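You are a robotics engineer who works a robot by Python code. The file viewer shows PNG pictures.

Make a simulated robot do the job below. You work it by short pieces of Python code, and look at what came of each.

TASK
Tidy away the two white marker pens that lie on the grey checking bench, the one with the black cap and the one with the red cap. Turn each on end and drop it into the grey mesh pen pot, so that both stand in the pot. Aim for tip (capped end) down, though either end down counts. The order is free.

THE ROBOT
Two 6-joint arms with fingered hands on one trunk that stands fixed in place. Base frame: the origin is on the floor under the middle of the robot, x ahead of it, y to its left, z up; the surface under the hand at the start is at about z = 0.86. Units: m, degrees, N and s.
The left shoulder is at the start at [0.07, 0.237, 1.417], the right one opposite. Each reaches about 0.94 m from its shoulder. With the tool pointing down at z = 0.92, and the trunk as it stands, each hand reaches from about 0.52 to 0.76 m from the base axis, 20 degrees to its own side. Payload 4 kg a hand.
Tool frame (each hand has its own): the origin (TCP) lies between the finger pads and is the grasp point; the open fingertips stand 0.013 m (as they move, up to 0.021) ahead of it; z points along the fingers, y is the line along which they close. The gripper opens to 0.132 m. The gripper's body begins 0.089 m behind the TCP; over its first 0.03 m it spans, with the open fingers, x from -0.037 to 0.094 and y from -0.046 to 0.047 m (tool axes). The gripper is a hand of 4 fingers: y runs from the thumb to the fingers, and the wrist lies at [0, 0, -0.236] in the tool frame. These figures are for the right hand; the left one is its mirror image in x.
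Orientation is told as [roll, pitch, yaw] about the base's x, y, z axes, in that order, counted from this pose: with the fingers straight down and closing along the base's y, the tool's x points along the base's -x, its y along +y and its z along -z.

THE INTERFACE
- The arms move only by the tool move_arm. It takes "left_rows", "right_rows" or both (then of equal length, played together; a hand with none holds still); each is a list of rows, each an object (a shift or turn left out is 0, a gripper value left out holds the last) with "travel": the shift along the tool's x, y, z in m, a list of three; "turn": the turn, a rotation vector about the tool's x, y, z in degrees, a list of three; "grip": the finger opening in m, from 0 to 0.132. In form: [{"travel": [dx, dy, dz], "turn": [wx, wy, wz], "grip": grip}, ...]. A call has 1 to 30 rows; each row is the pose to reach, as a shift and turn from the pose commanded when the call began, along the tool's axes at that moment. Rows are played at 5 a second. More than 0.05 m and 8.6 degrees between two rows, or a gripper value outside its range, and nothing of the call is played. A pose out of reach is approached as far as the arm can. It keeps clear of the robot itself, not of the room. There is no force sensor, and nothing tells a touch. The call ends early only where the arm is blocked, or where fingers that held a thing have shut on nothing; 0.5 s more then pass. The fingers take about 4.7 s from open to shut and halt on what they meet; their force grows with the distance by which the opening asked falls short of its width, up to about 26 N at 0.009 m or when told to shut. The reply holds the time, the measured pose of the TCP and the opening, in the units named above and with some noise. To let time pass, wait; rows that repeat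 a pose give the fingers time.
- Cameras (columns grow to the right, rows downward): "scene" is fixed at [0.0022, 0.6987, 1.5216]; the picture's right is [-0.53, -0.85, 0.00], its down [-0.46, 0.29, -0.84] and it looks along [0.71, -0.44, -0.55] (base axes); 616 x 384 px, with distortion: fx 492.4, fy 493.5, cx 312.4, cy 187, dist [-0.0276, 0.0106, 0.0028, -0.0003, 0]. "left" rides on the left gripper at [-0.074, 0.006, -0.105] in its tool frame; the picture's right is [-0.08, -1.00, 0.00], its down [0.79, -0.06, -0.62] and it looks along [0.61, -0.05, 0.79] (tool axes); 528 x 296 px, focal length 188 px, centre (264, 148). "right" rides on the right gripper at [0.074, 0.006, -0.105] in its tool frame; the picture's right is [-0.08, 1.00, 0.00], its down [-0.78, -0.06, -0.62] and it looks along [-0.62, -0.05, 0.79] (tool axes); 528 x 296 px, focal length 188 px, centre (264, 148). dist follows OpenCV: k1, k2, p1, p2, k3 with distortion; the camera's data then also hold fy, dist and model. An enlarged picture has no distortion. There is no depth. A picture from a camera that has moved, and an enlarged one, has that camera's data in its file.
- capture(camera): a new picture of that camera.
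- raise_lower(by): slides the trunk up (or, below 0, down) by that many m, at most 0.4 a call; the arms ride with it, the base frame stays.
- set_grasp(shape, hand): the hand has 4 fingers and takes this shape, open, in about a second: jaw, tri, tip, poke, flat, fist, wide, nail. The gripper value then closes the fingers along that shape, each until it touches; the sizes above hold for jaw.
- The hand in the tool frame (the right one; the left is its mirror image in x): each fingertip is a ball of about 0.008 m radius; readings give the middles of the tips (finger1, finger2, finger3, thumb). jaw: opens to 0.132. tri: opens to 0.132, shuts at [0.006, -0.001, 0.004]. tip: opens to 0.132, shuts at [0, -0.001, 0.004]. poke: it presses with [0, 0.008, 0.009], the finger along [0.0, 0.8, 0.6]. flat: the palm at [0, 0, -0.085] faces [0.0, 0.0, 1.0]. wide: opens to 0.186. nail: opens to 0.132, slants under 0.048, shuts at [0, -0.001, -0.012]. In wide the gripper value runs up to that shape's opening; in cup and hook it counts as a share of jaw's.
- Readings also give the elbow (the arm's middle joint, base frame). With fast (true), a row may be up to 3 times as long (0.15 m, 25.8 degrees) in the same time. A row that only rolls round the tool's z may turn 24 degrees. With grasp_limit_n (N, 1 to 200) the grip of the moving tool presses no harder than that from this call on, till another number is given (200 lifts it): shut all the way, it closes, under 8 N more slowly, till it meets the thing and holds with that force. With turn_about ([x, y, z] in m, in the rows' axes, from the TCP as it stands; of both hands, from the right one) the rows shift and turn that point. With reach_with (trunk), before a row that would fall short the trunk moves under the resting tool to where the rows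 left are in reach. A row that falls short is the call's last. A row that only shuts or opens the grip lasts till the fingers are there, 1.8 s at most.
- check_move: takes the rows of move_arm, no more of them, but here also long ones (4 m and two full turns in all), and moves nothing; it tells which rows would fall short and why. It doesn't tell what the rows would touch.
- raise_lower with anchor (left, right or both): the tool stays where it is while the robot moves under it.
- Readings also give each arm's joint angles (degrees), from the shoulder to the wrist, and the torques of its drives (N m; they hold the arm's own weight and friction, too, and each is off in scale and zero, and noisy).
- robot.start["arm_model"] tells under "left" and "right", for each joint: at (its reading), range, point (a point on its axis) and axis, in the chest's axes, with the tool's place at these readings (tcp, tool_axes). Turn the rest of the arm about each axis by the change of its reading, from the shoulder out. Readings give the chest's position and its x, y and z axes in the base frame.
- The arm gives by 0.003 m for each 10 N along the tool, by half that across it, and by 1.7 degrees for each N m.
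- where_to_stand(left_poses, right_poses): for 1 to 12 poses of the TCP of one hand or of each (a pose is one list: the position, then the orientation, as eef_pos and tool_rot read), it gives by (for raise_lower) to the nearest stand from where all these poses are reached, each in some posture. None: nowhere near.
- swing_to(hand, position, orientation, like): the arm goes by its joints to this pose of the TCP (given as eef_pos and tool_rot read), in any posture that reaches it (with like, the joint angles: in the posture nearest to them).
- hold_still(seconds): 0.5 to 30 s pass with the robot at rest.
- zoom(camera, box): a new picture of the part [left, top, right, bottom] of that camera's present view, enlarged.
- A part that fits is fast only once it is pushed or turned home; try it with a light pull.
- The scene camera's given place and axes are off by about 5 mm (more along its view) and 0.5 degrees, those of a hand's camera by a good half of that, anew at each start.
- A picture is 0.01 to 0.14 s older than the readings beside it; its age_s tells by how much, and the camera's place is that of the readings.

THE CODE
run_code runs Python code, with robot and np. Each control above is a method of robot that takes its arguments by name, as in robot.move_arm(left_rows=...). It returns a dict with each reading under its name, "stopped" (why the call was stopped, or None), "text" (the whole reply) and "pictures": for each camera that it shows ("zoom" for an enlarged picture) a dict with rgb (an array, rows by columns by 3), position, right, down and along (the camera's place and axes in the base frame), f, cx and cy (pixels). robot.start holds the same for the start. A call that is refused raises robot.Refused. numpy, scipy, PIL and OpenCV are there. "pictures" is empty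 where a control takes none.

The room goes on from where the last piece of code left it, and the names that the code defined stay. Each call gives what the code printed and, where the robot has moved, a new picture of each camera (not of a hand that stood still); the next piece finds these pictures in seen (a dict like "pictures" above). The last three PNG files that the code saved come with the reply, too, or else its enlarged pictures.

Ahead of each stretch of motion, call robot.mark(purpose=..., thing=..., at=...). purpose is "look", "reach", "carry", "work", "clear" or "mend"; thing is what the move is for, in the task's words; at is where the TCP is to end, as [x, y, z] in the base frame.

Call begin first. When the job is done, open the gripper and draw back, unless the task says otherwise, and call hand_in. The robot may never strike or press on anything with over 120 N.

Request:
begin()

```text
The code runs in /workdir/runs/start0.
time_s: 0.0
left_eef_pos: [0.7001, 0.2379, 1.1089]
left_tool_rot: [0.0, 0.0, 0.0]
left_width: 0.1318
left_shape: jaw
left_fingertips: [[-0.0223, 0.0737, 0.0048], [0.0002, 0.0738, 0.0047], [0.023, 0.074, 0.0054], [0.0004, -0.0752, 0.0042]]
left_joint angles: [53.6, 0.0, 0.0, 61.6, 0.0, -115.2, 90.0]
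left_joint torques: [24.81, -0.7, 0.64, 5.41, 0.13, 0.33, -0.08]
left_elbow: [0.3779, 0.2395, 1.2309]
right_eef_pos: [0.7, -0.2359, 1.1106]
right_tool_rot: [0.0, 0.0, 0.0]
right_width: 0.132
right_shape: jaw
right_fingertips: [[0.0229, 0.0741, 0.0045], [0.0009, 0.0738, 0.0056], [-0.0235, 0.0742, 0.0049], [-0.0007, -0.0747, 0.0045]]
right_joint angles: [53.6, 0.0, 0.0, 61.6, 0.0, -115.2, -90.0]
right_joint torques: [23.13, -0.21, -1.94, 7.46, 0.07, -0.07, 0.15]
right_elbow: [0.375, -0.2362, 1.2282]
trunk travel left (down, up): [-0.9, 0.04]
chest position: [0.0002, -0.0006, 1.4171]
chest axes: [[1.0, 0.0001, -0.0004], [-0.0001, 1.0, 0.0], [0.0004, 0.0, 1.0]]
at 0 s; pictures: scene, right, left
```

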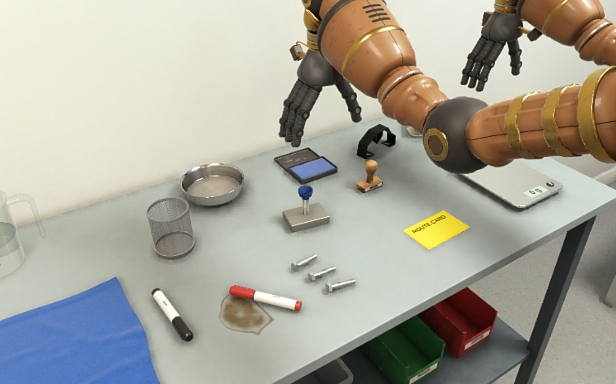

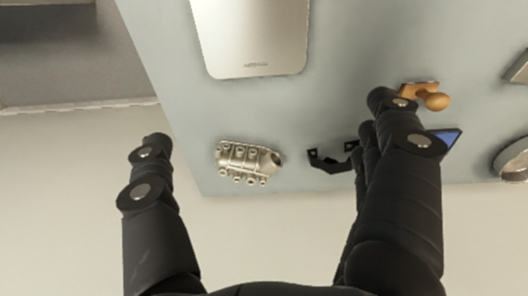

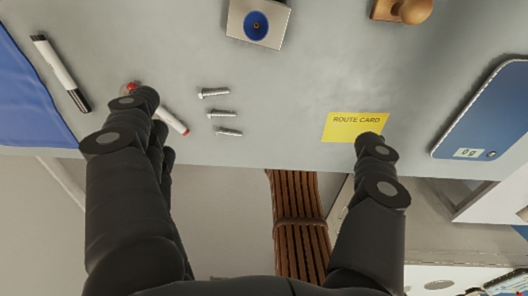

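```python
import json
s=robot.start
print(s.keys())
for k,v in s.items():
    if k not in ('pictures',): print(k, v)
for c,p in s['pictures'].items():
    print(c,{k:v for k,v in p.items() if k!='rgb'})
z1=robot.zoom(camera='scene',box=[130,260,330,370])
z2=robot.zoom(camera='scene',box=[110,170,260,270])
z3=robot.zoom(camera='left',box=[10,20,210,150])
for z in (z1,z2,z3):
    print({k:(v if k!='rgb' else v.shape) for k,v in z['pictures']['zoom'].items()})
```

```text
dict_keys(['stopped', 'text', 'time_s', 'left_eef_pos', 'left_tool_rot', 'left_width', 'left_shape', 'left_fingertips', 'left_joint angles', 'left_joint torques', 'left_elbow', 'right_eef_pos', 'right_tool_rot', 'right_width', 'right_shape', 'right_fingertips', 'right_joint angles', 'right_joint torques', 'right_elbow', 'trunk travel left (down, up)', 'chest position', 'chest axes', 'pictures', 'arm_model'])
stopped None
text time_s: 0.0
left_eef_pos: [0.7001, 0.2379, 1.1089]
left_tool_rot: [0.0, 0.0, 0.0]
left_width: 0.1318
left_shape: jaw
left_fingertips: [[-0.0223, 0.0737, 0.0048], [0.0002, 0.0738, 0.0047], [0.023, 0.074, 0.0054], [0.0004, -0.0752, 0.0042]]
left_joint angles: [53.6, 0.0, 0.0, 61.6, 0.0, -115.2, 90.0]
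left_joint torques: [24.81, -0.7, 0.64, 5.41, 0.13, 0.33, -0.08]
left_elbow: [0.3779, 0.2395, 1.2309]
right_eef_pos: [0.7, -0.2359, 1.1106]
right_tool_rot: [0.0, 0.0, 0.0]
right_width: 0.132
right_shape: jaw
right_fingertips: [[0.0229, 0.0741, 0.0045], [0.0009, 0.0738, 0.0056], [-0.0235, 0.0742, 0.0049], [-0.0007, -0.0747, 0.0045]]
right_joint angles: [53.6, 0.0, 0.0, 61.6, 0.0, -115.2, -90.0]
right_joint torques: [23.13, -0.21, -1.94, 7.46, 0.07, -0.07, 0.15]
right_elbow: [0.375, -0.2362, 1.2282]
trunk travel left (down, up): [-0.9, 0.04]
chest position: [0.0002, -0.0006, 1.4171]
chest axes: [[1.0, 0.0001, -0.0004], [-0.0001, 1.0, 0.0], [0.0004, 0.0, 1.0]]
time_s 0.0
left_eef_pos [0.7001, 0.2379, 1.1089]
left_tool_rot [0.0, 0.0, 0.0]
left_width 0.1318
left_shape jaw
left_fingertips [[-0.0223, 0.0737, 0.0048], [0.0002, 0.0738, 0.0047], [0.023, 0.074, 0.0054], [0.0004, -0.0752, 0.0042]]
left_joint angles [53.6, 0.0, 0.0, 61.6, 0.0, -115.2, 90.0]
left_joint torques [24.81, -0.7, 0.64, 5.41, 0.13, 0.33, -0.08]
left_elbow [0.3779, 0.2395, 1.2309]
right_eef_pos [0.7, -0.2359, 1.1106]
right_tool_rot [0.0, 0.0, 0.0]
right_width 0.132
right_shape jaw
right_fingertips [[0.0229, 0.0741, 0.0045], [0.0009, 0.0738, 0.0056], [-0.0235, 0.0742, 0.0049], [-0.0007, -0.0747, 0.0045]]
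right_joint angles [53.6, 0.0, 0.0, 61.6, 0.0, -115.2, -90.0]
right_joint torques [23.13, -0.21, -1.94, 7.46, 0.07, -0.07, 0.15]
right_elbow [0.375, -0.2362, 1.2282]
trunk travel left (down, up) [-0.9, 0.04]
chest position [0.0002, -0.0006, 1.4171]
chest axes [[1.0, 0.0001, -0.0004], [-0.0001, 1.0, 0.0], [0.0004, 0.0, 1.0]]
arm_model {'left': {'at': [53.59, 0.0, 0.0, 61.63, -0.01, -115.17, 90.0], 'range': [[-66.0, 170.0], [-23.0, 147.0], [0.0, 0.0], [2.0, 144.0], [-164.0, 164.0], [-115.0, 115.0], [-172.0, 172.0]], 'point': [[0.0694, 0.1638, 0.0003], [0.0694, 0.2367, 0.0003], [0.156, 0.2367, -0.0635], [0.3765, 0.2367, -0.1871], [0.4887, 0.2367, -0.1688], [0.6988, 0.2367, -0.0697], [0.6989, 0.2367, -0.1247]], 'axis': [[0.0, -1.0, 0.0], [0.5932, 0.0, 0.805], [0.0, 0.0, 0.0], [0.0, -1.0, 0.0], [-0.9045, 0.0, -0.4265], [0.0, -1.0, -0.0001], [-0.0014, -0.0001, 1.0]], 'slides': [False, False, False, False, False, False, False], 'tcp': [0.6991, 0.2367, -0.3061], 'tool_axes': [[-1.0, 0.0, -0.0014], [0.0, 1.0, 0.0001], [0.0014, 0.0001, -1.0]]}, 'right': {'at': [53.63, 0.01, 0.0, 61.6, 0.01, -115.16, -89.97], 'range': [[-66.0, 170.0], [-23.0, 147.0], [0.0, 0.0], [2.0, 144.0], [-164.0, 164.0], [-115.0, 115.0], [-172.0, 172.0]], 'point': [[0.0694, -0.1638, 0.0003], [0.0694, -0.2367, 0.0003], [0.156, -0.2367, -0.0634], [0.3766, -0.2368, -0.1869], [0.4888, -0.2368, -0.1686], [0.6989, -0.2368, -0.0695], [0.699, -0.2368, -0.1245]], 'axis': [[0.0, -1.0, 0.0], [-0.5927, 0.0, -0.8054], [0.0, 0.0, 0.0], [-0.0001, -1.0, 0.0001], [0.9044, -0.0001, 0.4266], [0.0, -1.0, -0.0001], [0.0015, 0.0001, -1.0]], 'slides': [False, False, False, False, False, False, False], 'tcp': [0.6993, -0.2368, -0.3059], 'tool_axes': [[-1.0, 0.0005, -0.0015], [0.0005, 1.0, 0.0001], [0.0015, 0.0001, -1.0]]}}
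scene {'position': array([0.0022, 0.6987, 1.5216]), 'right': array([-0.5308, -0.8475,  0.    ]), 'down': array([-0.4639,  0.2906, -0.8368]), 'along': array([ 0.7092, -0.4442, -0.5474]), 'f': 492.4, 'cx': 312.4, 'cy': 187.0, 'fy': 493.5, 'dist': array([-0.0276,  0.0106,  0.0028, -0.0003,  0.    ]), 'model': 'radial', 'age_s': 0.099}
right {'position': array([ 0.6265, -0.2299,  1.2151]), 'right': array([ 7.860e-02,  9.969e-01, -3.000e-04]), 'down': array([ 0.7845, -0.0616,  0.617 ]), 'along': array([ 0.6151, -0.0488, -0.7869]), 'f': 188.3, 'cx': 264.0, 'cy': 148.0, 'age_s': 0.082}
left {'position': array([0.7741, 0.2427, 1.2161]), 'right': array([ 0.0767, -0.9971,  0.001 ]), 'down': array([-0.7863, -0.0599,  0.615 ]), 'along': array([-0.6131, -0.0479, -0.7886]), 'f': 188.3, 'cx': 264.0, 'cy': 148.0, 'age_s': 0.105}
{'position': array([0.0022, 0.6987, 1.5216]), 'right': array([-0.5308, -0.8475,  0.    ]), 'down': array([-0.4639,  0.2906, -0.8368]), 'along': array([ 0.7092, -0.4442, -0.5474]), 'f': 1510.6, 'cx': 561.8, 'cy': -199.9, 'age_s': 0.099, 'rgb': (385, 616, 3)}
{'position': array([0.0022, 0.6987, 1.5216]), 'right': array([-0.5308, -0.8475,  0.    ]), 'down': array([-0.4639,  0.2906, -0.8368]), 'along': array([ 0.7092, -0.4442, -0.5474]), 'f': 1892.9, 'cx': 799.3, 'cy': 66.4, 'age_s': 0.099, 'rgb': (385, 616, 3)}
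{'position': array([0.7741, 0.2427, 1.2161]), 'right': array([ 0.0767, -0.9971,  0.001 ]), 'down': array([-0.7863, -0.0599,  0.615 ]), 'along': array([-0.6131, -0.0479, -0.7886]), 'f': 428.8, 'cx': 601.1, 'cy': 291.4, 'age_s': 0.105, 'rgb': (296, 528, 3)}
at 0 s; pictures: 002_zoom.png, 003_zoom.png, 004_zoom.png
```

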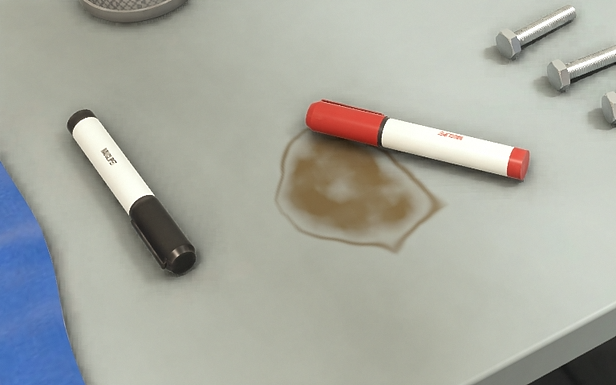

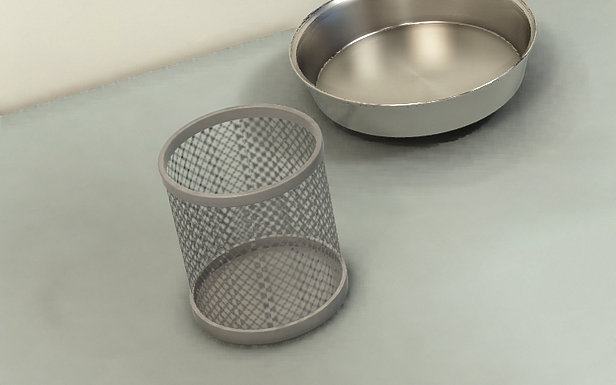

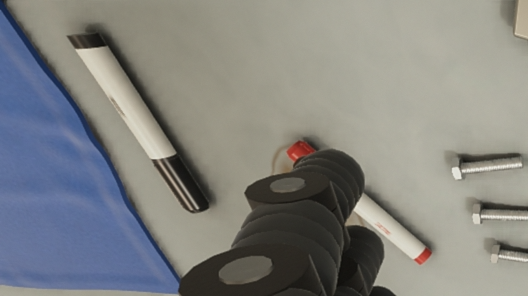

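```python
import cv2
from PIL import Image
from scipy.spatial.transform import Rotation as Rot
def ray(p,u,v):
    fy=p.get('fy',p['f'])
    x=(u-p['cx'])/p['f']; y=(v-p['cy'])/fy
    if 'dist' in p:
        K=np.array([[p['f'],0,p['cx']],[0,fy,p['cy']],[0,0,1]])
        x,y=cv2.undistortPoints(np.array([[[u,v]]],float),K,np.array(p['dist']))[0,0]
    d=p['along']+x*p['right']+y*p['down']
    return np.array(p['position']),d/np.linalg.norm(d)
def onz(p,u,v,z):
    o,d=ray(p,u,v); return o+d*(z-o[2])/d[2]
def tri(*obs):
    A=np.zeros((3,3));b=np.zeros(3);rs=[]
    for p,u,v in obs:
        o,d=ray(p,u,v);M=np.eye(3)-np.outer(d,d);A+=M;b+=M@o;rs.append((o,M))
    X=np.linalg.solve(A,b)
    return X,[float(np.linalg.norm(M@(X-o))) for o,M in rs]
def proj(p,X):
    d=np.array(X)-p['position']; z=d@p['along']; x=d@p['right']/z; y=d@p['down']/z
    if 'dist' in p:
        k1,k2,p1,p2,k3=p['dist']; r2=x*x+y*y; k=1+k1*r2+k2*r2*r2
        x,y=x*k+2*p1*x*y+p2*(r2+2*x*x), y*k+p1*(r2+2*y*y)+2*p2*x*y
    return np.array([p['cx']+p['f']*x,p['cy']+p.get('fy',p['f'])*y])
Z1,Z2,Z3=[z['pictures']['zoom'] for z in (z1,z2,z3)]
np.set_printoptions(precision=4,suppress=True)
print('black tail',tri((Z1,79,119),(Z3,85,38)))
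print('black cap',tri((Z1,182,262),(Z3,199,208)))
print('red tail',tri((Z1,524,165),(Z3,427,259)))
print('red cap',tri((Z1,310,114),(Z3,295,147)))
print('bolt',tri((Z1,505,45),(Z3,456,168)),tri((Z1,572,13),(Z3,521,162)))
print('bolt',tri((Z1,557,76),(Z3,476,213)))
za=robot.zoom(camera='scene',box=[130,280,226,345])['pictures']['zoom']
zb=robot.zoom(camera='scene',box=[215,265,315,330])['pictures']['zoom']
zc=robot.zoom(camera='scene',box=[115,190,230,265])['pictures']['zoom']
```

```text
black tail (array([0.7025, 0.5979, 0.8718]), [0.000526934829873247, 0.0005269348298729647])
black cap (array([0.5713, 0.5838, 0.8701]), [0.0008069868803518747, 0.0008069868803517643])
red tail (array([0.5323, 0.3922, 0.8706]), [7.64657294759026e-05, 7.646572947610209e-05])
red cap (array([0.6346, 0.4798, 0.871 ]), [0.0001902279518136642, 0.00019022795181382907])
bolt (array([0.626 , 0.3515, 0.8707]), [0.0010260725920832818, 0.0010260725920834032]) (array([0.6333, 0.2975, 0.8665]), [0.0015942458593064457, 0.0015942458593065118])
bolt (array([0.5849, 0.3388, 0.8707]), [0.001387169164179958, 0.0013871691641800488])
at 0 s; pictures: 005_zoom.png, 006_zoom.png, 007_zoom.png
```

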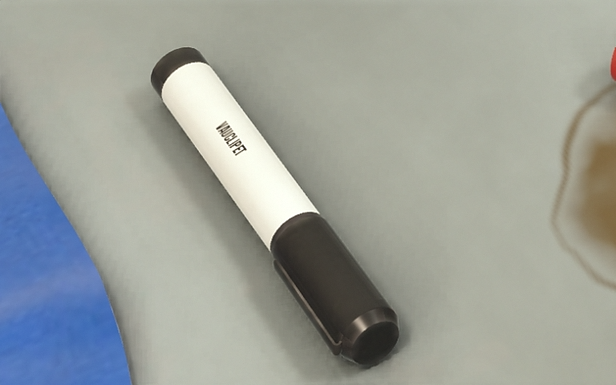

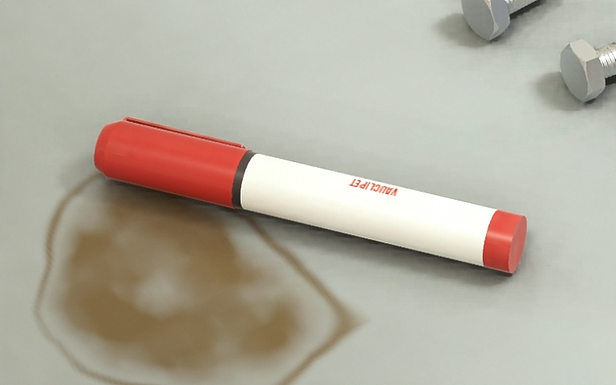

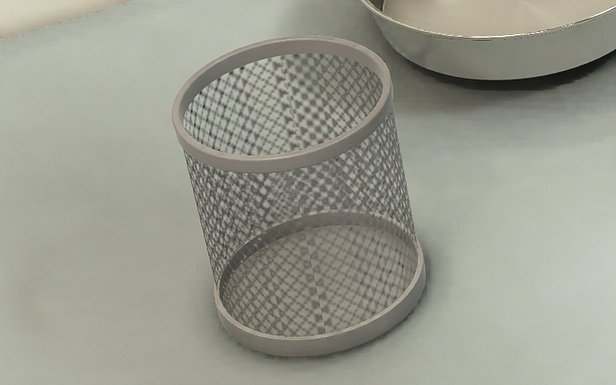

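```python
from scipy.optimize import least_squares
top=[(173,118),(181,90),(210,63),(250,45),(300,36),(340,38),(375,52),(390,78),(383,105),(350,133),(300,153),(250,160),(210,155),(184,139)]
bot=[(218,315),(228,336),(255,351),(295,356),(340,350),(385,330),(415,304),(426,280)]
def circ(c,r,z,n=720):
    a=np.linspace(0,2*np.pi,n);return np.c_[c[0]+r*np.cos(a),c[1]+r*np.sin(a),np.full(n,z)]
def res(q):
    out=[]
    for pts,z in((top,q[3]),(bot,0.861)):
        for u,v in pts:
            X=onz(zc,u,v,z);out.append(np.hypot(*(X[:2]-q[:2]))-q[2])
    return out
r=least_squares(res,[0.8,0.5,0.04,0.96]);print(r.x,np.round(r.fun,4))
POT=r.x.copy()
bt=onz(za,176,66,.871);bc=onz(za,377,343,.871);rt=onz(zb,518,245,.871);rc=onz(zb,101,146,.871)
print(bt,bc,np.linalg.norm(bt-bc),rt,rc,np.linalg.norm(rt-rc))
print('diam red',np.hypot(8,60)*np.linalg.norm((rt+rc)/2-zb['position'])/zb['f'], zb['f'])
print('diam black',np.linalg.norm(onz(za,215,173,.871)-onz(za,263,138,.871)))
S=robot.start['pictures']['scene']
for n,(u,v,z) in dict(bowl=(212,181,.90),bowlL=(180,187,.9),bowlR=(245,177,.9),block=(306,214,.88),knob=(305,191,.94),cloth1=(117,278,.861),cloth2=(145,335,.861),cloth3=(159,383,.861),edge1=(278,383,.861),edge2=(600,205,.861),back1=(40,222,.861),back2=(270,152,.861),jug=(5,270,.861)).items(): print(n,onz(S,u,v,z))
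im=Image.fromarray(S['rgb']).resize((1232,768),Image.LANCZOS);im.save('s.png')
```

```text
[0.8198 0.5232 0.0406 0.9571] [-0.0001 -0.0006 -0.0006 -0.0005 -0.0002  0.0005  0.0007 -0.0002 -0.0003
 -0.0011 -0.0009  0.0003  0.001   0.0003 -0.0001  0.0008  0.0005 -0.0002
 -0.0004 -0.0006  0.0004  0.0011]
[0.7035 0.5976 0.871 ] [0.5686 0.5826 0.871 ] 0.13574085541368264 [0.5314 0.3922 0.871 ] [0.6347 0.4804 0.871 ] 0.13580456864578222
diam red 0.01887098203838903 2921.5
diam black 0.01764498595514399
bowl [0.9549 0.3807 0.9   ]
bowlL [0.9703 0.4534 0.9   ]
bowlR [0.9296 0.3072 0.9   ]
block [0.7493 0.2473 0.88  ]
knob [0.7509 0.2484 0.94  ]
cloth1 [0.7881 0.6487 0.861 ]
cloth2 [0.6233 0.6426 0.861 ]
cloth3 [0.5203 0.651  0.861 ]
edge1 [0.424  0.4965 0.861 ]
edge2 [ 0.4368 -0.369   0.861 ]
back1 [1.0612 0.7513 0.861 ]
back2 [1.0688 0.1683 0.861 ]
jug [0.9285 0.8314 0.861 ]
at 0 s; pictures: s.png
```

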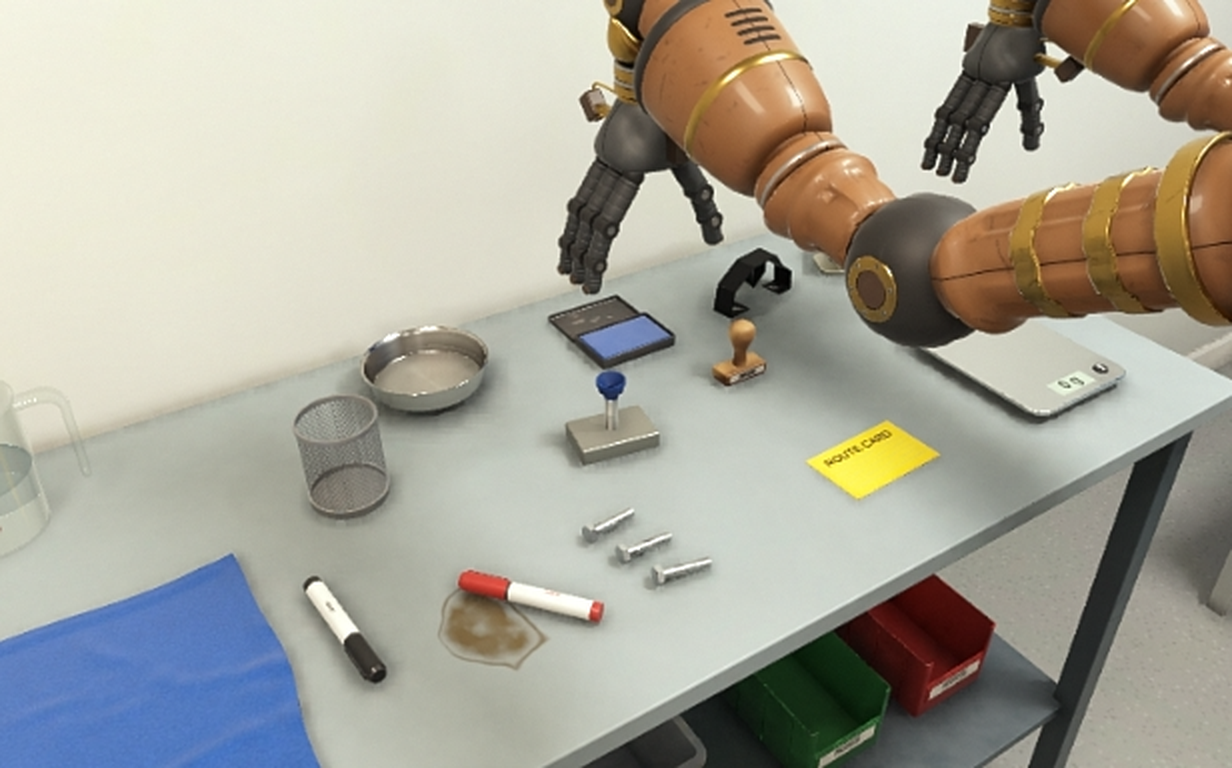

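```python
AM=robot.start['arm_model']['left']
R0=np.diag([-1.,1,-1])
def rpy2R(r): return Rot.from_euler('xyz',r,degrees=True).as_matrix()@R0
def R2rpy(R): return Rot.from_matrix(R@R0.T).as_euler('xyz',degrees=True)
IDX=[0,1,3,4,5,6]
def fk(q,cz):
    R=np.eye(3);t=np.zeros(3);pts=[]
    for i in range(7):
        p=np.array(AM['point'][i]);pts.append(R@p+t+[0,0,cz])
        if i==2: continue
        a=np.array(AM['axis'][i]);a/=np.linalg.norm(a)
        Ri=Rot.from_rotvec(a*np.radians(q[i]-AM['at'][i])).as_matrix()
        t=t+R@(p-Ri@p);R=R@Ri
    return R@np.array(AM['tcp'])+t+[0,0,cz],R@np.array(AM['tool_axes']).T,pts
LO=np.array([AM['range'][i][0] for i in IDX])-.3;HI=np.array([AM['range'][i][1] for i in IDX])+.3
def ik(P,R,cz,q0):
    def full(x): q=np.zeros(7);q[IDX]=x;return q
    x0=np.clip(np.array(q0,float)[IDX],LO+1e-3,HI-1e-3)
    def f(x):
        p,r,_=fk(full(x),cz);return np.r_[(p-P),0.2*Rot.from_matrix(r@R.T).as_rotvec(),1e-6*(x-x0)]
    s=least_squares(f,x0,bounds=(LO,HI),x_scale=30)
    return full(s.x),np.linalg.norm(s.fun[:6])
def axesR(x,z):
    z=np.array(z,float);z/=np.linalg.norm(z);x=np.array(x,float);x=x-z*(x@z);x/=np.linalg.norm(x);return np.c_[x,np.cross(z,x),z]
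q0=np.array(AM['at'])
ub=(bc-bt)/np.linalg.norm(bc-bt);ur=(rc-rt)/np.linalg.norm(rc-rt)
np.set_printoptions(precision=3,suppress=True,linewidth=160)
for d in (0.10,0.13,0.16):
    cz=1.417-d;print('--- d',d)
    for s_ in (0.045,0.055,0.068):
      for tilt in (0,4):
        P=bt+ub*s_;P[2]=0.878
        R=axesR(ub,-ub*np.tan(np.radians(tilt))+[0,0,-1])
        q,e=ik(P,R,cz,q0);print('black',s_,tilt,q.round(0),round(e,4))
    for sg in (-1,1):
        P=rt+ur*.045;P[2]=.878;R=axesR(sg*ur,[0,0,-1]);qq=q0.copy();qq[6]=110 if sg<0 else -70
        q,e=ik(P,R,cz,qq);print('red',sg,q.round(0),round(e,4),fk(q,cz)[2][3])
    for az in (-10,5,20,35,50):
        z=[np.cos(np.radians(az)),np.sin(np.radians(az)),0]
        q,e=ik(np.r_[POT[:2],1.0],axesR([0,0,-1],z),cz,[40,15,0,50,0,-20,90]);print('drop',az,q.round(0),round(e,4),fk(q,cz)[2][3])
```

```text
--- d 0.1
black 0.045 0 [ 65.  30.   0.  10.  12. -76.  66.] 0.01
black 0.045 4 [ 65.  30.   0.  10.  14. -75.  65.] 0.0006
black 0.055 0 [ 65.  30.   0.  10.  13. -77.  66.] 0.0042
black 0.055 4 [ 55.  31.   0.  27.  19. -83.  68.] 0.0
black 0.068 0 [ 57.  31.   0.  24.  16. -85.  68.] 0.0
black 0.068 4 [ 49.  33.   0.  37.  22. -86.  71.] 0.0
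red -1 [  25.   25.    0.   83.   24. -108.  127.] 0.0 [0.233 0.39  1.036]
red 1 [  25.   25.    0.   83.   24. -108.  -53.] 0.0 [0.233 0.39  1.036]
drop -10 [ 40.  30.   0.  32. 129. -37. -21.] 0.0 [0.296 0.414 1.101]
drop 5 [ 31.  26.   0.  50. 136. -13. -24.] 0.0 [0.264 0.395 1.06 ]
drop 20 [ 30.  21.   0.  58. -64.  -9. 172.] 0.007 [0.263 0.366 1.044]
drop 35 [ 33.  15.   0.  56. -70. -26. 172.] 0.0123 [0.285 0.331 1.046]
drop 50 [ 39.  11.   0.  50. -74. -41. 172.] 0.0244 [0.316 0.302 1.064]
--- d 0.13
black 0.045 0 [ 68.  30.   0.  10.  11. -80.  66.] 0.0047
black 0.045 4 [ 58.  31.   0.  27.  18. -85.  68.] 0.0
black 0.055 0 [ 63.  31.   0.  18.  13. -85.  67.] 0.0
black 0.055 4 [ 53.  32.   0.  35.  20. -88.  70.] 0.0
black 0.068 0 [ 55.  32.   0.  32.  18. -91.  70.] 0.0
black 0.068 4 [ 48.  34.   0.  42.  23. -91.  72.] 0.0
red -1 [  26.   26.    0.   85.   25. -112.  128.] 0.0 [0.239 0.395 1.013]
red 1 [  26.   26.    0.   85.   25. -112.  -52.] 0.0 [0.239 0.395 1.013]
drop -10 [ 38.  31.   0.  42. 123. -33. -11.] 0.0 [0.281 0.422 1.063]
drop 5 [ 30.  28.   0.  56. 114. -10.  -1.] 0.0 [0.257 0.403 1.029]
drop 20 [ 30.  22.   0.  61. -57. -10. 165.] 0.0 [0.263 0.37  1.015]
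drop 35 [ 34.  16.   0.  58. -70. -27. 172.] 0.0027 [0.287 0.333 1.017]
drop 50 [ 40.  10.   0.  51. -75. -43. 172.] 0.0145 [0.32  0.302 1.037]
--- d 0.16
black 0.045 0 [ 71.  31.   0.  10.  10. -83.  66.] 0.0003
black 0.045 4 [ 57.  32.   0.  33.  18. -90.  70.] 0.0
black 0.055 0 [ 60.  32.   0.  28.  15. -92.  69.] 0.0
black 0.055 4 [ 53.  33.   0.  40.  21. -93.  71.] 0.0
black 0.068 0 [ 54.  33.   0.  38.  19. -96.  71.] 0.0
black 0.068 4 [ 49.  35.   0.  46.  24. -96.  73.] 0.0
red -1 [  28.   28.    0.   88.   27. -115.  129.] 0.002 [0.245 0.402 0.99 ]
red 1 [  28.   28.    0.   88.   27. -115.  -51.] 0.002 [0.245 0.402 0.99 ]
drop -10 [ 36.  33.   0.  48. 117. -31.  -1.] 0.0 [0.273 0.429 1.032]
drop 5 [ 30.  29.   0.  61.  87. -10.  28.] 0.0 [0.254 0.41  1.002]
drop 20 [ 30.  23.   0.  66. -37. -13. 146.] 0.0 [0.261 0.376 0.987]
drop 35 [ 34.  16.   0.  62. -63. -28. 165.] 0.0 [0.287 0.336 0.989]
drop 50 [ 41.  10.   0.  53. -76. -44. 172.] 0.0049 [0.325 0.301 1.012]
at 0 s; pictures: none, as the robot has not moved
```

```python
from scipy.spatial.transform import Slerp
from scipy.interpolate import CubicSpline
CP=np.array([0.700,0.237,1.110]);CR=rpy2R([0,0,0]);LAST=robot.start
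def rows_of(poses):
    rows=[]
    for P,R,g in poses:
        r={'travel':(CR.T@(np.array(P)-CP)).tolist(),'turn':Rot.from_matrix(CR.T@R).as_rotvec(degrees=True).tolist()}
        if g is not None:r['grip']=float(g)
        rows.append(r)
    return rows
def steps(poses):
    p,r=CP,CR;o=[]
    for P,R,g in poses:
        o.append((np.linalg.norm(P-p),np.degrees(Rot.from_matrix(r.T@R).magnitude())));p,r=P,R
    return np.array(o)
def show(r):
    print('t',r['time_s'],'stopped',r['stopped'])
    for k in ('left_eef_pos','left_tool_rot','left_width','left_fingertips','left_joint angles','left_joint torques','chest position','right_eef_pos'):print(' ',k,r.get(k))
    print('  cmd',CP.round(4).tolist(),R2rpy(CR).round(1))
def play(poses,**kw):
    global CP,CR,LAST
    r=robot.move_arm(left_rows=rows_of(poses),**kw)
    CP,CR=np.array(poses[-1][0],float),poses[-1][1];LAST=r;show(r)
    if r['stopped']:print(r['text'])
    return r
def ease(n,a=0.25):
    t=np.linspace(0,1,2001);v=np.minimum(1,np.minimum(t,1-t)/a);s=np.cumsum(v);s/=s[-1]
    return np.interp(np.arange(1,n+1)/n,t,s)
def line(P,R,n,g=None):
    sl=Slerp([0,1],Rot.from_matrix([CR,R]))
    return [(CP+(np.array(P)-CP)*s,sl(min(s,1)).as_matrix(),g) for s in ease(n)]
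GB=bt+ub*0.052
RB=axesR(ub,-ub*np.tan(np.radians(1.5))+[0,0,-1])
poses=line([GB[0],GB[1],1.075],RB,13,0.05)
print(steps(poses).max(0));print(robot.check_move(left_rows=rows_of(poses))['text'])
robot.mark(purpose='reach',thing='white marker pen with the black cap',at=[float(GB[0]),float(GB[1]),0.878])
r1=play(poses)
print(r1['pictures'].keys())
r=robot.raise_lower(by=-0.14);CP=CP+[0,0,-0.14];LAST=r;show(r)
```

```text
[0.037 0.667]
every row is in reach
left fingertips at the last pose, as now bent (base frame): [[0.666, 0.668, 1.071], [0.643, 0.665, 1.071], [0.621, 0.663, 1.07], [0.66, 0.516, 1.072]]
t 1.2 stopped None
  left_eef_pos [0.6972, 0.2606, 1.1071]
  left_tool_rot [0.0, 0.1, 0.5]
  left_width 0.0703
  left_fingertips [[-0.0231, 0.0373, 0.0058], [0.0, 0.037, 0.0056], [0.0232, 0.0371, 0.0064], [0.0001, -0.0502, 0.0044]]
  left_joint angles [53.1, 2.5, 0.0, 62.1, 1.7, -115.2, 89.1]
  left_joint torques [24.66, -0.45, 0.68, 5.29, 0.11, 0.36, -0.04]
  chest position [0.0002, -0.0008, 1.4171]
  right_eef_pos [0.6997, -0.2358, 1.1103]
  cmd [0.6519, 0.5919, 1.075] [ 0.  -1.5  6.3]
dict_keys([])
t 3.9 stopped None
  left_eef_pos [0.6966, 0.262, 0.969]
  left_tool_rot [0.0, 0.1, 0.5]
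  left_width 0.0496
  left_fingertips [[-0.0233, 0.0329, 0.0046], [0.0002, 0.0334, 0.0049], [0.0236, 0.0329, 0.0053], [0.0002, -0.0346, 0.0038]]
  left_joint angles [53.2, 2.6, 0.0, 62.2, 1.7, -115.4, 89.1]
  left_joint torques [24.21, 0.33, 0.36, 5.66, 0.24, 0.37, -0.1]
  chest position [0.0001, -0.0009, 1.2767]
  right_eef_pos [0.6989, -0.2365, 0.9716]
  cmd [0.6519, 0.5919, 0.935] [ 0.  -1.5  6.3]
at 4 s; pictures: scene, right, left
```

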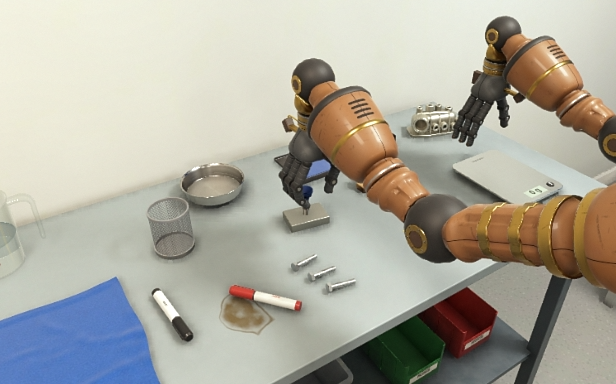

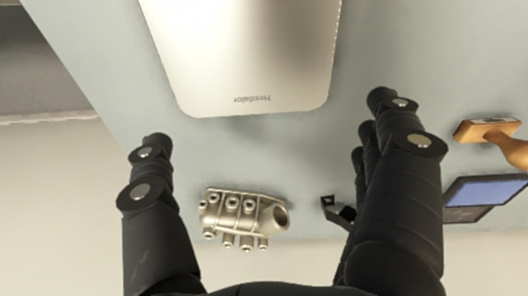

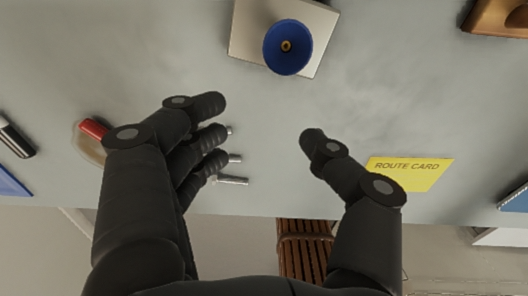

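```python
print(r1['text']);print(r1.keys());print(r['text'])
for p in poses[:3]:print(p[0],R2rpy(p[1]))
print(robot.check_move(left_rows=[{'travel':[0,0,0]}])['text'])
```

```text
time_s: 1.2
left_eef_pos: [0.6972, 0.2606, 1.1071]
left_tool_rot: [0.0, 0.1, 0.5]
left_width: 0.0703
left_shape: jaw
left_fingertips: [[-0.0231, 0.0373, 0.0058], [0.0, 0.037, 0.0056], [0.0232, 0.0371, 0.0064], [0.0001, -0.0502, 0.0044]]
left_joint angles: [53.1, 2.5, 0.0, 62.1, 1.7, -115.2, 89.1]
left_joint torques: [24.66, -0.45, 0.68, 5.29, 0.11, 0.36, -0.04]
left_elbow: [0.3738, 0.2547, 1.2297]
left hand out of reach, approached as far as the arm can: row 3 (row 3: joint 5 at its end (1 is at the shoulder); short by 0.028 m and 1.0 degrees)
right_eef_pos: [0.6997, -0.2358, 1.1103]
right_tool_rot: [0.0, 0.0, 0.0]
right_width: 0.132
right_shape: jaw
right_fingertips: [[0.0229, 0.0741, 0.0045], [0.0009, 0.0738, 0.0056], [-0.0235, 0.0742, 0.0049], [-0.0007, -0.0747, 0.0045]]
right_joint angles: [53.6, 0.0, 0.0, 61.6, 0.0, -115.2, -90.0]
right_joint torques: [23.0, 0.36, -1.91, 6.64, 0.09, 0.01, 0.14]
right_elbow: [0.375, -0.2362, 1.2282]
left joints allow a turn about the tool's z of: [260.0, -80.0]
trunk travel left (down, up): [-0.9, 0.04]
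chest position: [0.0002, -0.0008, 1.4171]
chest axes: [[1.0, 0.0001, -0.0004], [-0.0001, 1.0, 0.0002], [0.0004, -0.0002, 1.0]]
dict_keys(['stopped', 'text', 'time_s', 'left_eef_pos', 'left_tool_rot', 'left_width', 'left_shape', 'left_fingertips', 'left_joint angles', 'left_joint torques', 'left_elbow', 'left hand out of reach, approached as far as the arm can', 'right_eef_pos', 'right_tool_rot', 'right_width', 'right_shape', 'right_fingertips', 'right_joint angles', 'right_joint torques', 'right_elbow', "left joints allow a turn about the tool's z of", 'trunk travel left (down, up)', 'chest position', 'chest axes', 'pictures'])
time_s: 3.9
left_eef_pos: [0.6966, 0.262, 0.969]
left_tool_rot: [0.0, 0.1, 0.5]
left_width: 0.0496
left_shape: jaw
left_fingertips: [[-0.0233, 0.0329, 0.0046], [0.0002, 0.0334, 0.0049], [0.0236, 0.0329, 0.0053], [0.0002, -0.0346, 0.0038]]
left_joint angles: [53.2, 2.6, 0.0, 62.2, 1.7, -115.4, 89.1]
left_joint torques: [24.21, 0.33, 0.36, 5.66, 0.24, 0.37, -0.1]
left_elbow: [0.3755, 0.2544, 1.0884]
right_eef_pos: [0.6989, -0.2365, 0.9716]
right_tool_rot: [0.0, 0.0, 0.0]
right_width: 0.132
right_shape: jaw
right_fingertips: [[0.0229, 0.0741, 0.0045], [0.0009, 0.0738, 0.0056], [-0.0235, 0.0742, 0.0049], [-0.0007, -0.0747, 0.0045]]
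right_joint angles: [53.7, 0.0, 0.0, 61.6, 0.0, -115.4, -90.0]
right_joint torques: [22.36, 0.1, -1.78, 6.48, -0.01, 0.08, 0.09]
right_elbow: [0.3799, -0.2382, 1.0891]
trunk travel left (down, up): [-0.76, 0.18]
chest position: [0.0001, -0.0009, 1.2767]
chest axes: [[1.0, 0.0001, 0.0001], [-0.0001, 1.0, 0.0], [-0.0001, 0.0, 1.0]]
[0.699 0.243 1.109] [ 0.001 -0.024  0.101]
[0.697 0.259 1.108] [ 0.005 -0.095  0.401]
[0.693 0.288 1.105] [ 0.01  -0.213  0.901]
every row is in reach
left fingertips at the last pose, as now bent (base frame): [[0.72, 0.295, 0.963], [0.697, 0.294, 0.963], [0.674, 0.294, 0.963], [0.698, 0.226, 0.964]]
at 4 s; pictures: scene
```

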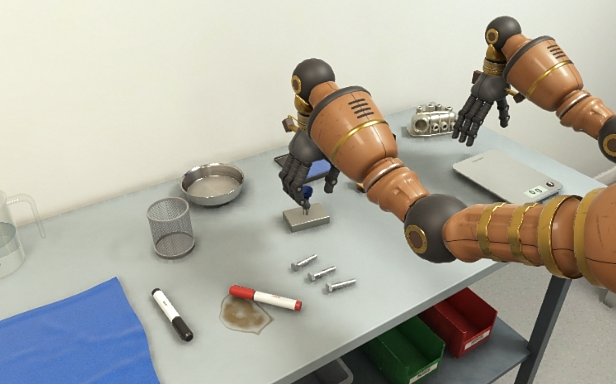

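```python
CP=np.array([0.6972,0.2607,0.968]);CR=rpy2R([0,0.05,0.5])
def jpath(poses,pr=True):
    q=np.array(LAST['left_joint angles']);cz=LAST['chest position'][2];out=[]
    st=steps(poses)
    for (P,R,g),s_ in zip(poses,st):
        q,e=ik(np.array(P),R,cz,q);out.append(q)
        if pr:print(np.array(P).round(3),q[IDX].round(1),'err %.4f step %.3f %.1f'%(e,*s_))
    return np.array(out)
def play(poses,**kw):
    global CP,CR,LAST
    r=robot.move_arm(left_rows=rows_of(poses),**kw)
    CP,CR=np.array(poses[-1][0],float),poses[-1][1];LAST=r;show(r)
    if r['stopped'] or 'out of reach' in r['text']:
        print(r['text']);CP=np.array(r['left_eef_pos']);CR=rpy2R(r['left_tool_rot'])
        raise RuntimeError('move ended early')
    return r
poses=line([GB[0],GB[1],0.915],RB,12,0.046)
ss=ease(12)
poses=[(P+[0,0,0.012*np.sin(np.pi*s**2)],Rot.from_rotvec([0,-4*np.sin(np.pi*min(s,1)**0.6),0],degrees=True).as_matrix()@R,g) for (P,R,g),s in zip(poses,ss)]
jpath(poses);print(robot.check_move(left_rows=rows_of(poses))['text'])
```

```text
[0.696 0.267 0.967] [  52.1    3.2   63.8    2.2 -114.8   89. ] err 0.0000 step 0.006 1.2
[0.694 0.285 0.964] [  50.5    5.3   66.2    3.9 -114.3   88.6] err 0.0000 step 0.019 1.4
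[0.69  0.316 0.96 ] [  48.9    8.8   68.     6.8 -113.4   87.9] err 0.0000 step 0.031 1.3
[0.685 0.353 0.956] [  47.9   13.1   68.3   10.2 -112.3   86.9] err 0.0000 step 0.037 0.9
[0.68  0.39  0.953] [  47.5   17.1   67.3   13.3 -111.1   85.8] err 0.0000 step 0.037 0.7
[0.675 0.426 0.95 ] [  47.7   20.9   64.9   15.9 -109.7   84.2] err 0.0000 step 0.037 0.7
[0.669 0.463 0.947] [  48.5   24.3   61.4   17.8 -108.    82.1] err 0.0000 step 0.037 0.8
[0.664 0.5   0.942] [  49.9   27.3   56.5   19.  -105.7   79.4] err 0.0000 step 0.037 0.9
[0.659 0.537 0.934] [  52.    29.8   49.8   19.2 -102.5   76.2] err 0.0000 step 0.038 0.9
[0.655 0.567 0.924] [ 54.8  31.5  42.2  18.4 -98.8  72.8] err 0.0000 step 0.032 0.8
[0.653 0.586 0.917] [ 57.3  32.3  36.1  17.4 -95.8  70.5] err 0.0000 step 0.020 0.5
[0.652 0.592 0.915] [ 58.4  32.5  33.6  16.9 -94.6  69.7] err 0.0000 step 0.007 0.2
every row is in reach
left fingertips at the last pose, as now bent (base frame): [[0.672, 0.628, 0.911], [0.649, 0.625, 0.91], [0.627, 0.623, 0.909], [0.657, 0.558, 0.911]]
at 4 s; pictures: scene
```

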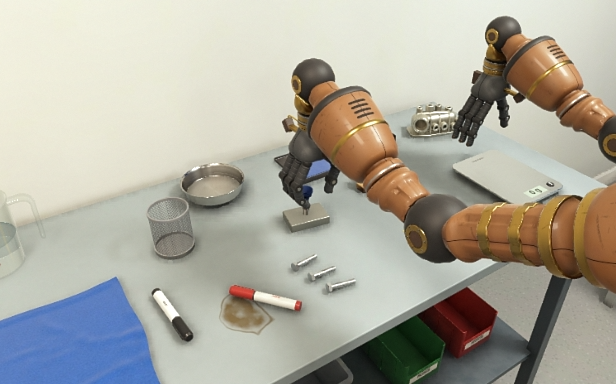

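```python
robot.mark(purpose='reach',thing='white marker pen with the black cap',at=[float(GB[0]),float(GB[1]),0.876])
r=play(poses)
```

```text
t 6.6 stopped None
  left_eef_pos [0.6547, 0.5922, 0.9158]
  left_tool_rot [-0.2, -1.9, 6.1]
  left_width 0.0467
  left_fingertips [[-0.0227, 0.0309, 0.005], [0.0001, 0.0308, 0.0049], [0.0229, 0.0307, 0.0052], [-0.0007, -0.0337, 0.0031]]
  left_joint angles [58.7, 32.5, 0.0, 33.6, 17.2, -94.5, 69.3]
  left_joint torques [22.14, 6.1, 0.61, 5.93, 0.07, 0.25, -0.02]
  chest position [0.0006, -0.0007, 1.2766]
  right_eef_pos [0.7003, -0.2369, 0.9689]
  cmd [0.6519, 0.5919, 0.915] [ 0.  -1.5  6.3]
at 7 s; pictures: scene, left
```

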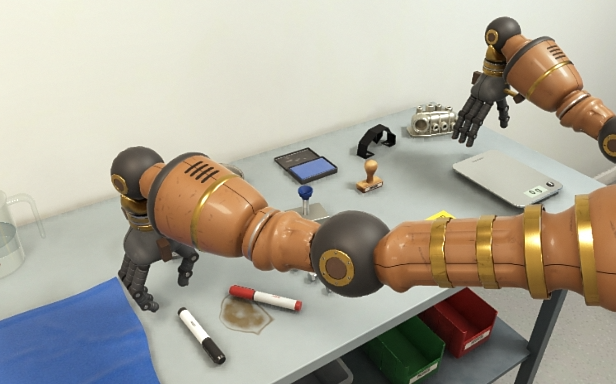

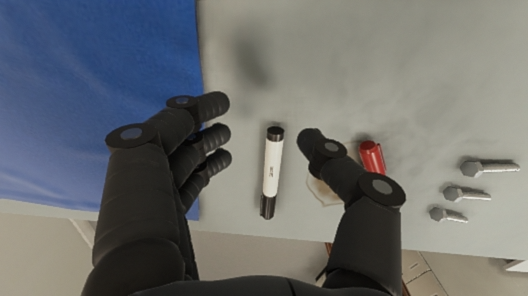

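```python
H1=seen['left'];S1=seen['scene']
c=robot.capture(camera='left');H2=c['pictures']['left'];print(c['text'])
za=robot.zoom(camera='scene',box=[150,298,262,372])['pictures']['zoom']
zh=robot.zoom(camera='left',box=[180,110,380,230])['pictures']['zoom']
zs=robot.zoom(camera='scene',box=[90,210,370,384])['pictures']['zoom']
```

```text
taken
at 7 s; pictures: 019_zoom.png, 020_zoom.png, 021_zoom.png
```

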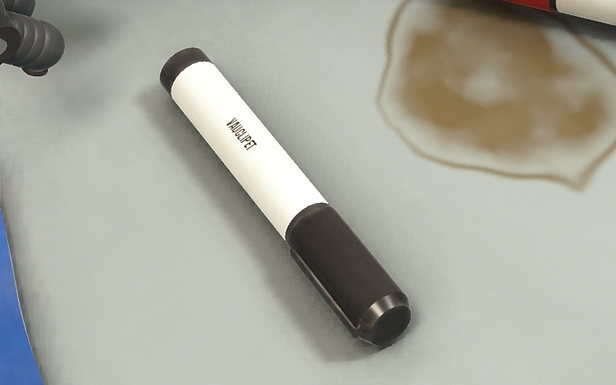

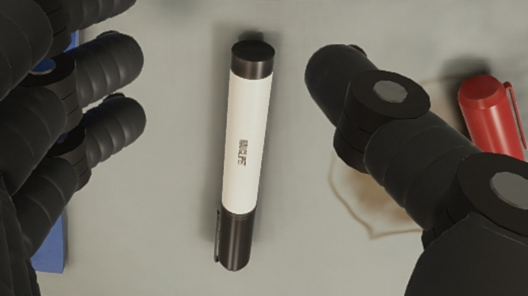

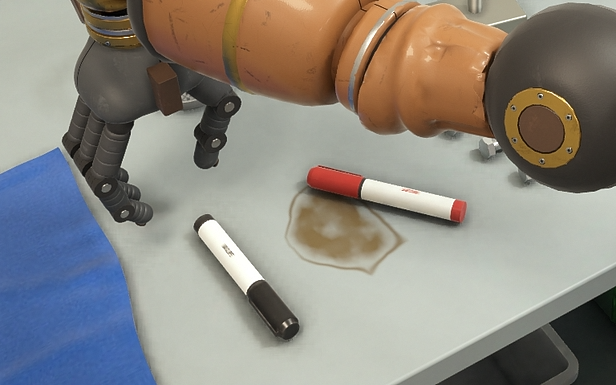

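```python
np.set_printoptions(precision=4,suppress=True,linewidth=160)
print('tail',tri((za,183,69),(zh,253,51)), onz(za,183,69,.871),onz(zh,253,51,.871))
print('cap',tri((za,391,326),(zh,232,260)), onz(za,391,326,.871),onz(zh,232,260,.871))
print('redcap',tri((zb,101,146),(zh,481,87)),onz(zh,481,87,.871),rc)
print('redcap hand-hand',tri((Z3,295,147),(zh,481,87)))
print('stain corner',tri((Z1,397,252),(zh,371,239)))
X=onz(zh,253,51,.871);print('diam',44/zh['f']*((X-zh['position'])@zh['along']))
print(zh['position'],zh['along'])
print(np.abs(H1['rgb'].astype(int)-H2['rgb']).mean())
```

```text
tail (array([0.6336, 0.5744, 0.8687]), [0.0013103551353494294, 0.0013103551353492073]) [0.6316 0.5735 0.871 ] [0.6351 0.5761 0.871 ]
cap (array([0.499 , 0.5567, 0.8707]), [0.0014454120068677265, 0.0014454120068676387]) [0.499  0.5553 0.871 ] [0.5    0.5583 0.871 ]
redcap (array([0.6349, 0.4802, 0.8709]), [0.00010684159419701635, 0.00010684159419705694]) [0.635  0.4802 0.871 ] [0.6347 0.4804 0.871 ]
redcap hand-hand (array([0.6345, 0.4798, 0.8706]), [0.00018626942288043312, 0.00018626942288074868])
stain corner (array([0.5208, 0.4808, 0.8626]), [0.0008787003287216104, 0.0008787003287215186])
diam 0.017074875237353095
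[0.7245 0.6045 1.0262] [-0.5802 -0.1102 -0.807 ]
5.311269365956866
at 7 s; pictures: none, as the robot has not moved
```

```python
bt=np.array([0.634,0.5755,0.871]);bc=np.array([0.4995,0.5575,0.871]);ub=(bc-bt)/np.linalg.norm(bc-bt)
GB=bt+ub*0.040;GB[2]=0.8765
RB=axesR(ub,[0,0,-1])
def bez(ctrl,R,n,g=None,rs=lambda s:s,a=0.25):
    C=np.array([CP]+[np.array(c,float) for c in ctrl]);t=np.linspace(0,1,400)
    from math import comb
    m=len(C)-1;B=sum(comb(m,i)*((t**i)*(1-t)**(m-i))[:,None]*C[i] for i in range(m+1))
    L=np.r_[0,np.cumsum(np.linalg.norm(np.diff(B,axis=0),axis=1))];L/=L[-1]
    sl=Slerp([0,1],Rot.from_matrix([CR,R]))
    return [(np.array([np.interp(s,L,B[:,k]) for k in range(3)]),sl(float(np.clip(rs(s),0,1))).as_matrix(),g) for s in ease(n,a)]
poses=bez([[GB[0],GB[1],0.915],GB],RB,7,0.042,rs=lambda s:s*1.3)
jpath(poses)
robot.mark(purpose='reach',thing='white marker pen with the black cap',at=GB.tolist())
r=play(poses)
zs=robot.zoom(camera='scene',box=[130,280,290,380])['pictures']['zoom']
zh=robot.zoom(camera='left',box=[170,70,370,200])['pictures']['zoom']
```

```text
[0.648 0.59  0.915] [ 56.6  32.8  36.6  17.9 -96.   70.5] err 0.0000 step 0.004 0.1
[0.635 0.586 0.914] [ 52.1  33.8  43.7  20.6 -99.2  72.7] err 0.0000 step 0.013 0.4
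[0.621 0.58  0.911] [  47.6   34.9   50.4   23.4 -101.8   75.1] err 0.0000 step 0.016 0.5
[0.608 0.575 0.905] [  43.7   35.8   55.3   25.8 -103.2   77.3] err 0.0000 step 0.016 0.5
[0.598 0.572 0.893] [  40.8   36.3   57.9   27.4 -103.3   78.8] err 0.0000 step 0.015 0.4
[0.595 0.57  0.881] [  39.3   36.2   58.1   27.8 -102.1   79. ] err 0.0000 step 0.013 0.0
[0.594 0.57  0.876] [  39.1   36.    57.8   27.7 -101.5   79. ] err 0.0000 step 0.004 0.0
t 8.9 stopped None
  left_eef_pos [0.5945, 0.57, 0.876]
  left_tool_rot [-0.1, -0.5, 7.3]
  left_width 0.0417
  left_fingertips [[-0.0231, 0.0292, 0.0057], [-0.0001, 0.0287, 0.0052], [0.0234, 0.0288, 0.005], [0.0002, -0.0313, 0.004]]
  left_joint angles [38.7, 36.3, 0.0, 58.4, 28.3, -101.2, 78.9]
  left_joint torques [19.59, 9.8, 0.74, 5.32, 0.08, 0.29, -0.02]
  chest position [0.0006, -0.0008, 1.2766]
  right_eef_pos [0.7003, -0.2369, 0.9689]
  cmd [0.5944, 0.5702, 0.8765] [0.  0.  7.6]
at 9 s; pictures: scene, left, 023_zoom.png, 024_zoom.png
```

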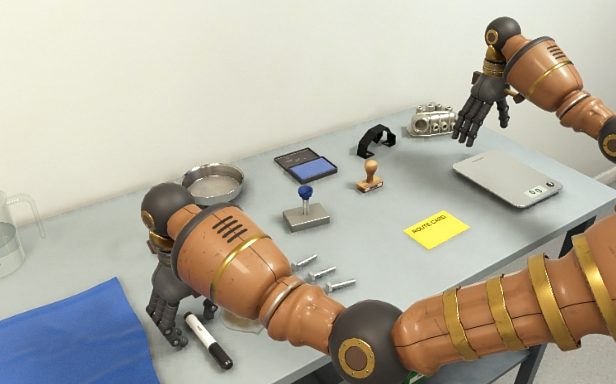

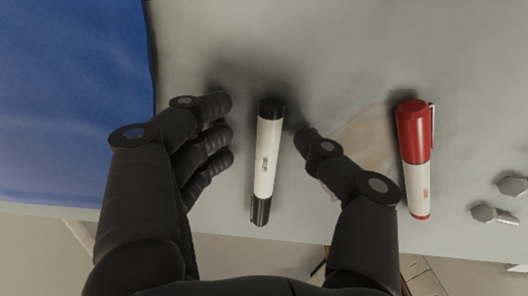

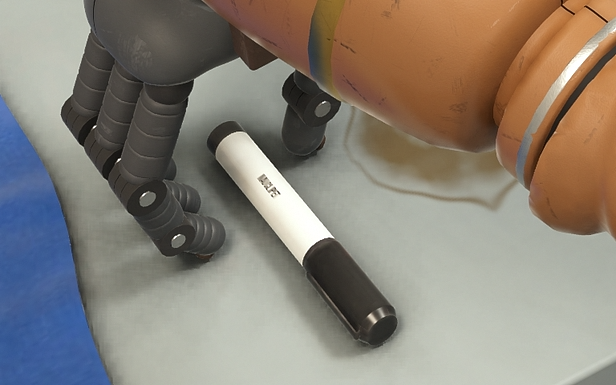

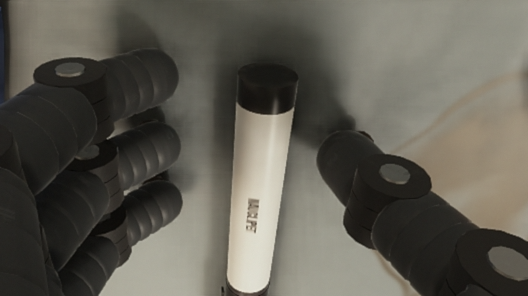

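```python
r=play([(CP,CR,0.0)],grasp_limit_n=10)
zs=robot.zoom(camera='scene',box=[130,280,290,380])['pictures']['zoom']
zh=robot.zoom(camera='left',box=[170,70,370,200])['pictures']['zoom']
```

```text
t 10.8 stopped None
  left_eef_pos [0.5947, 0.5699, 0.8763]
  left_tool_rot [-0.1, -0.5, 7.3]
  left_width 0.0114
  left_fingertips [[-0.0236, 0.015, 0.0054], [0.0, 0.0148, 0.0056], [0.0229, 0.0151, 0.0048], [0.0001, -0.0139, 0.0028]]
  left_joint angles [38.7, 36.3, 0.0, 58.4, 28.3, -101.2, 78.9]
  left_joint torques [19.09, 9.59, 0.69, 4.98, 0.1, 0.34, -0.07]
  chest position [0.0006, -0.0009, 1.2766]
  right_eef_pos [0.7003, -0.237, 0.9689]
  cmd [0.5944, 0.5702, 0.8765] [0.  0.  7.6]
at 11 s; pictures: scene, left, 027_zoom.png, 028_zoom.png
```

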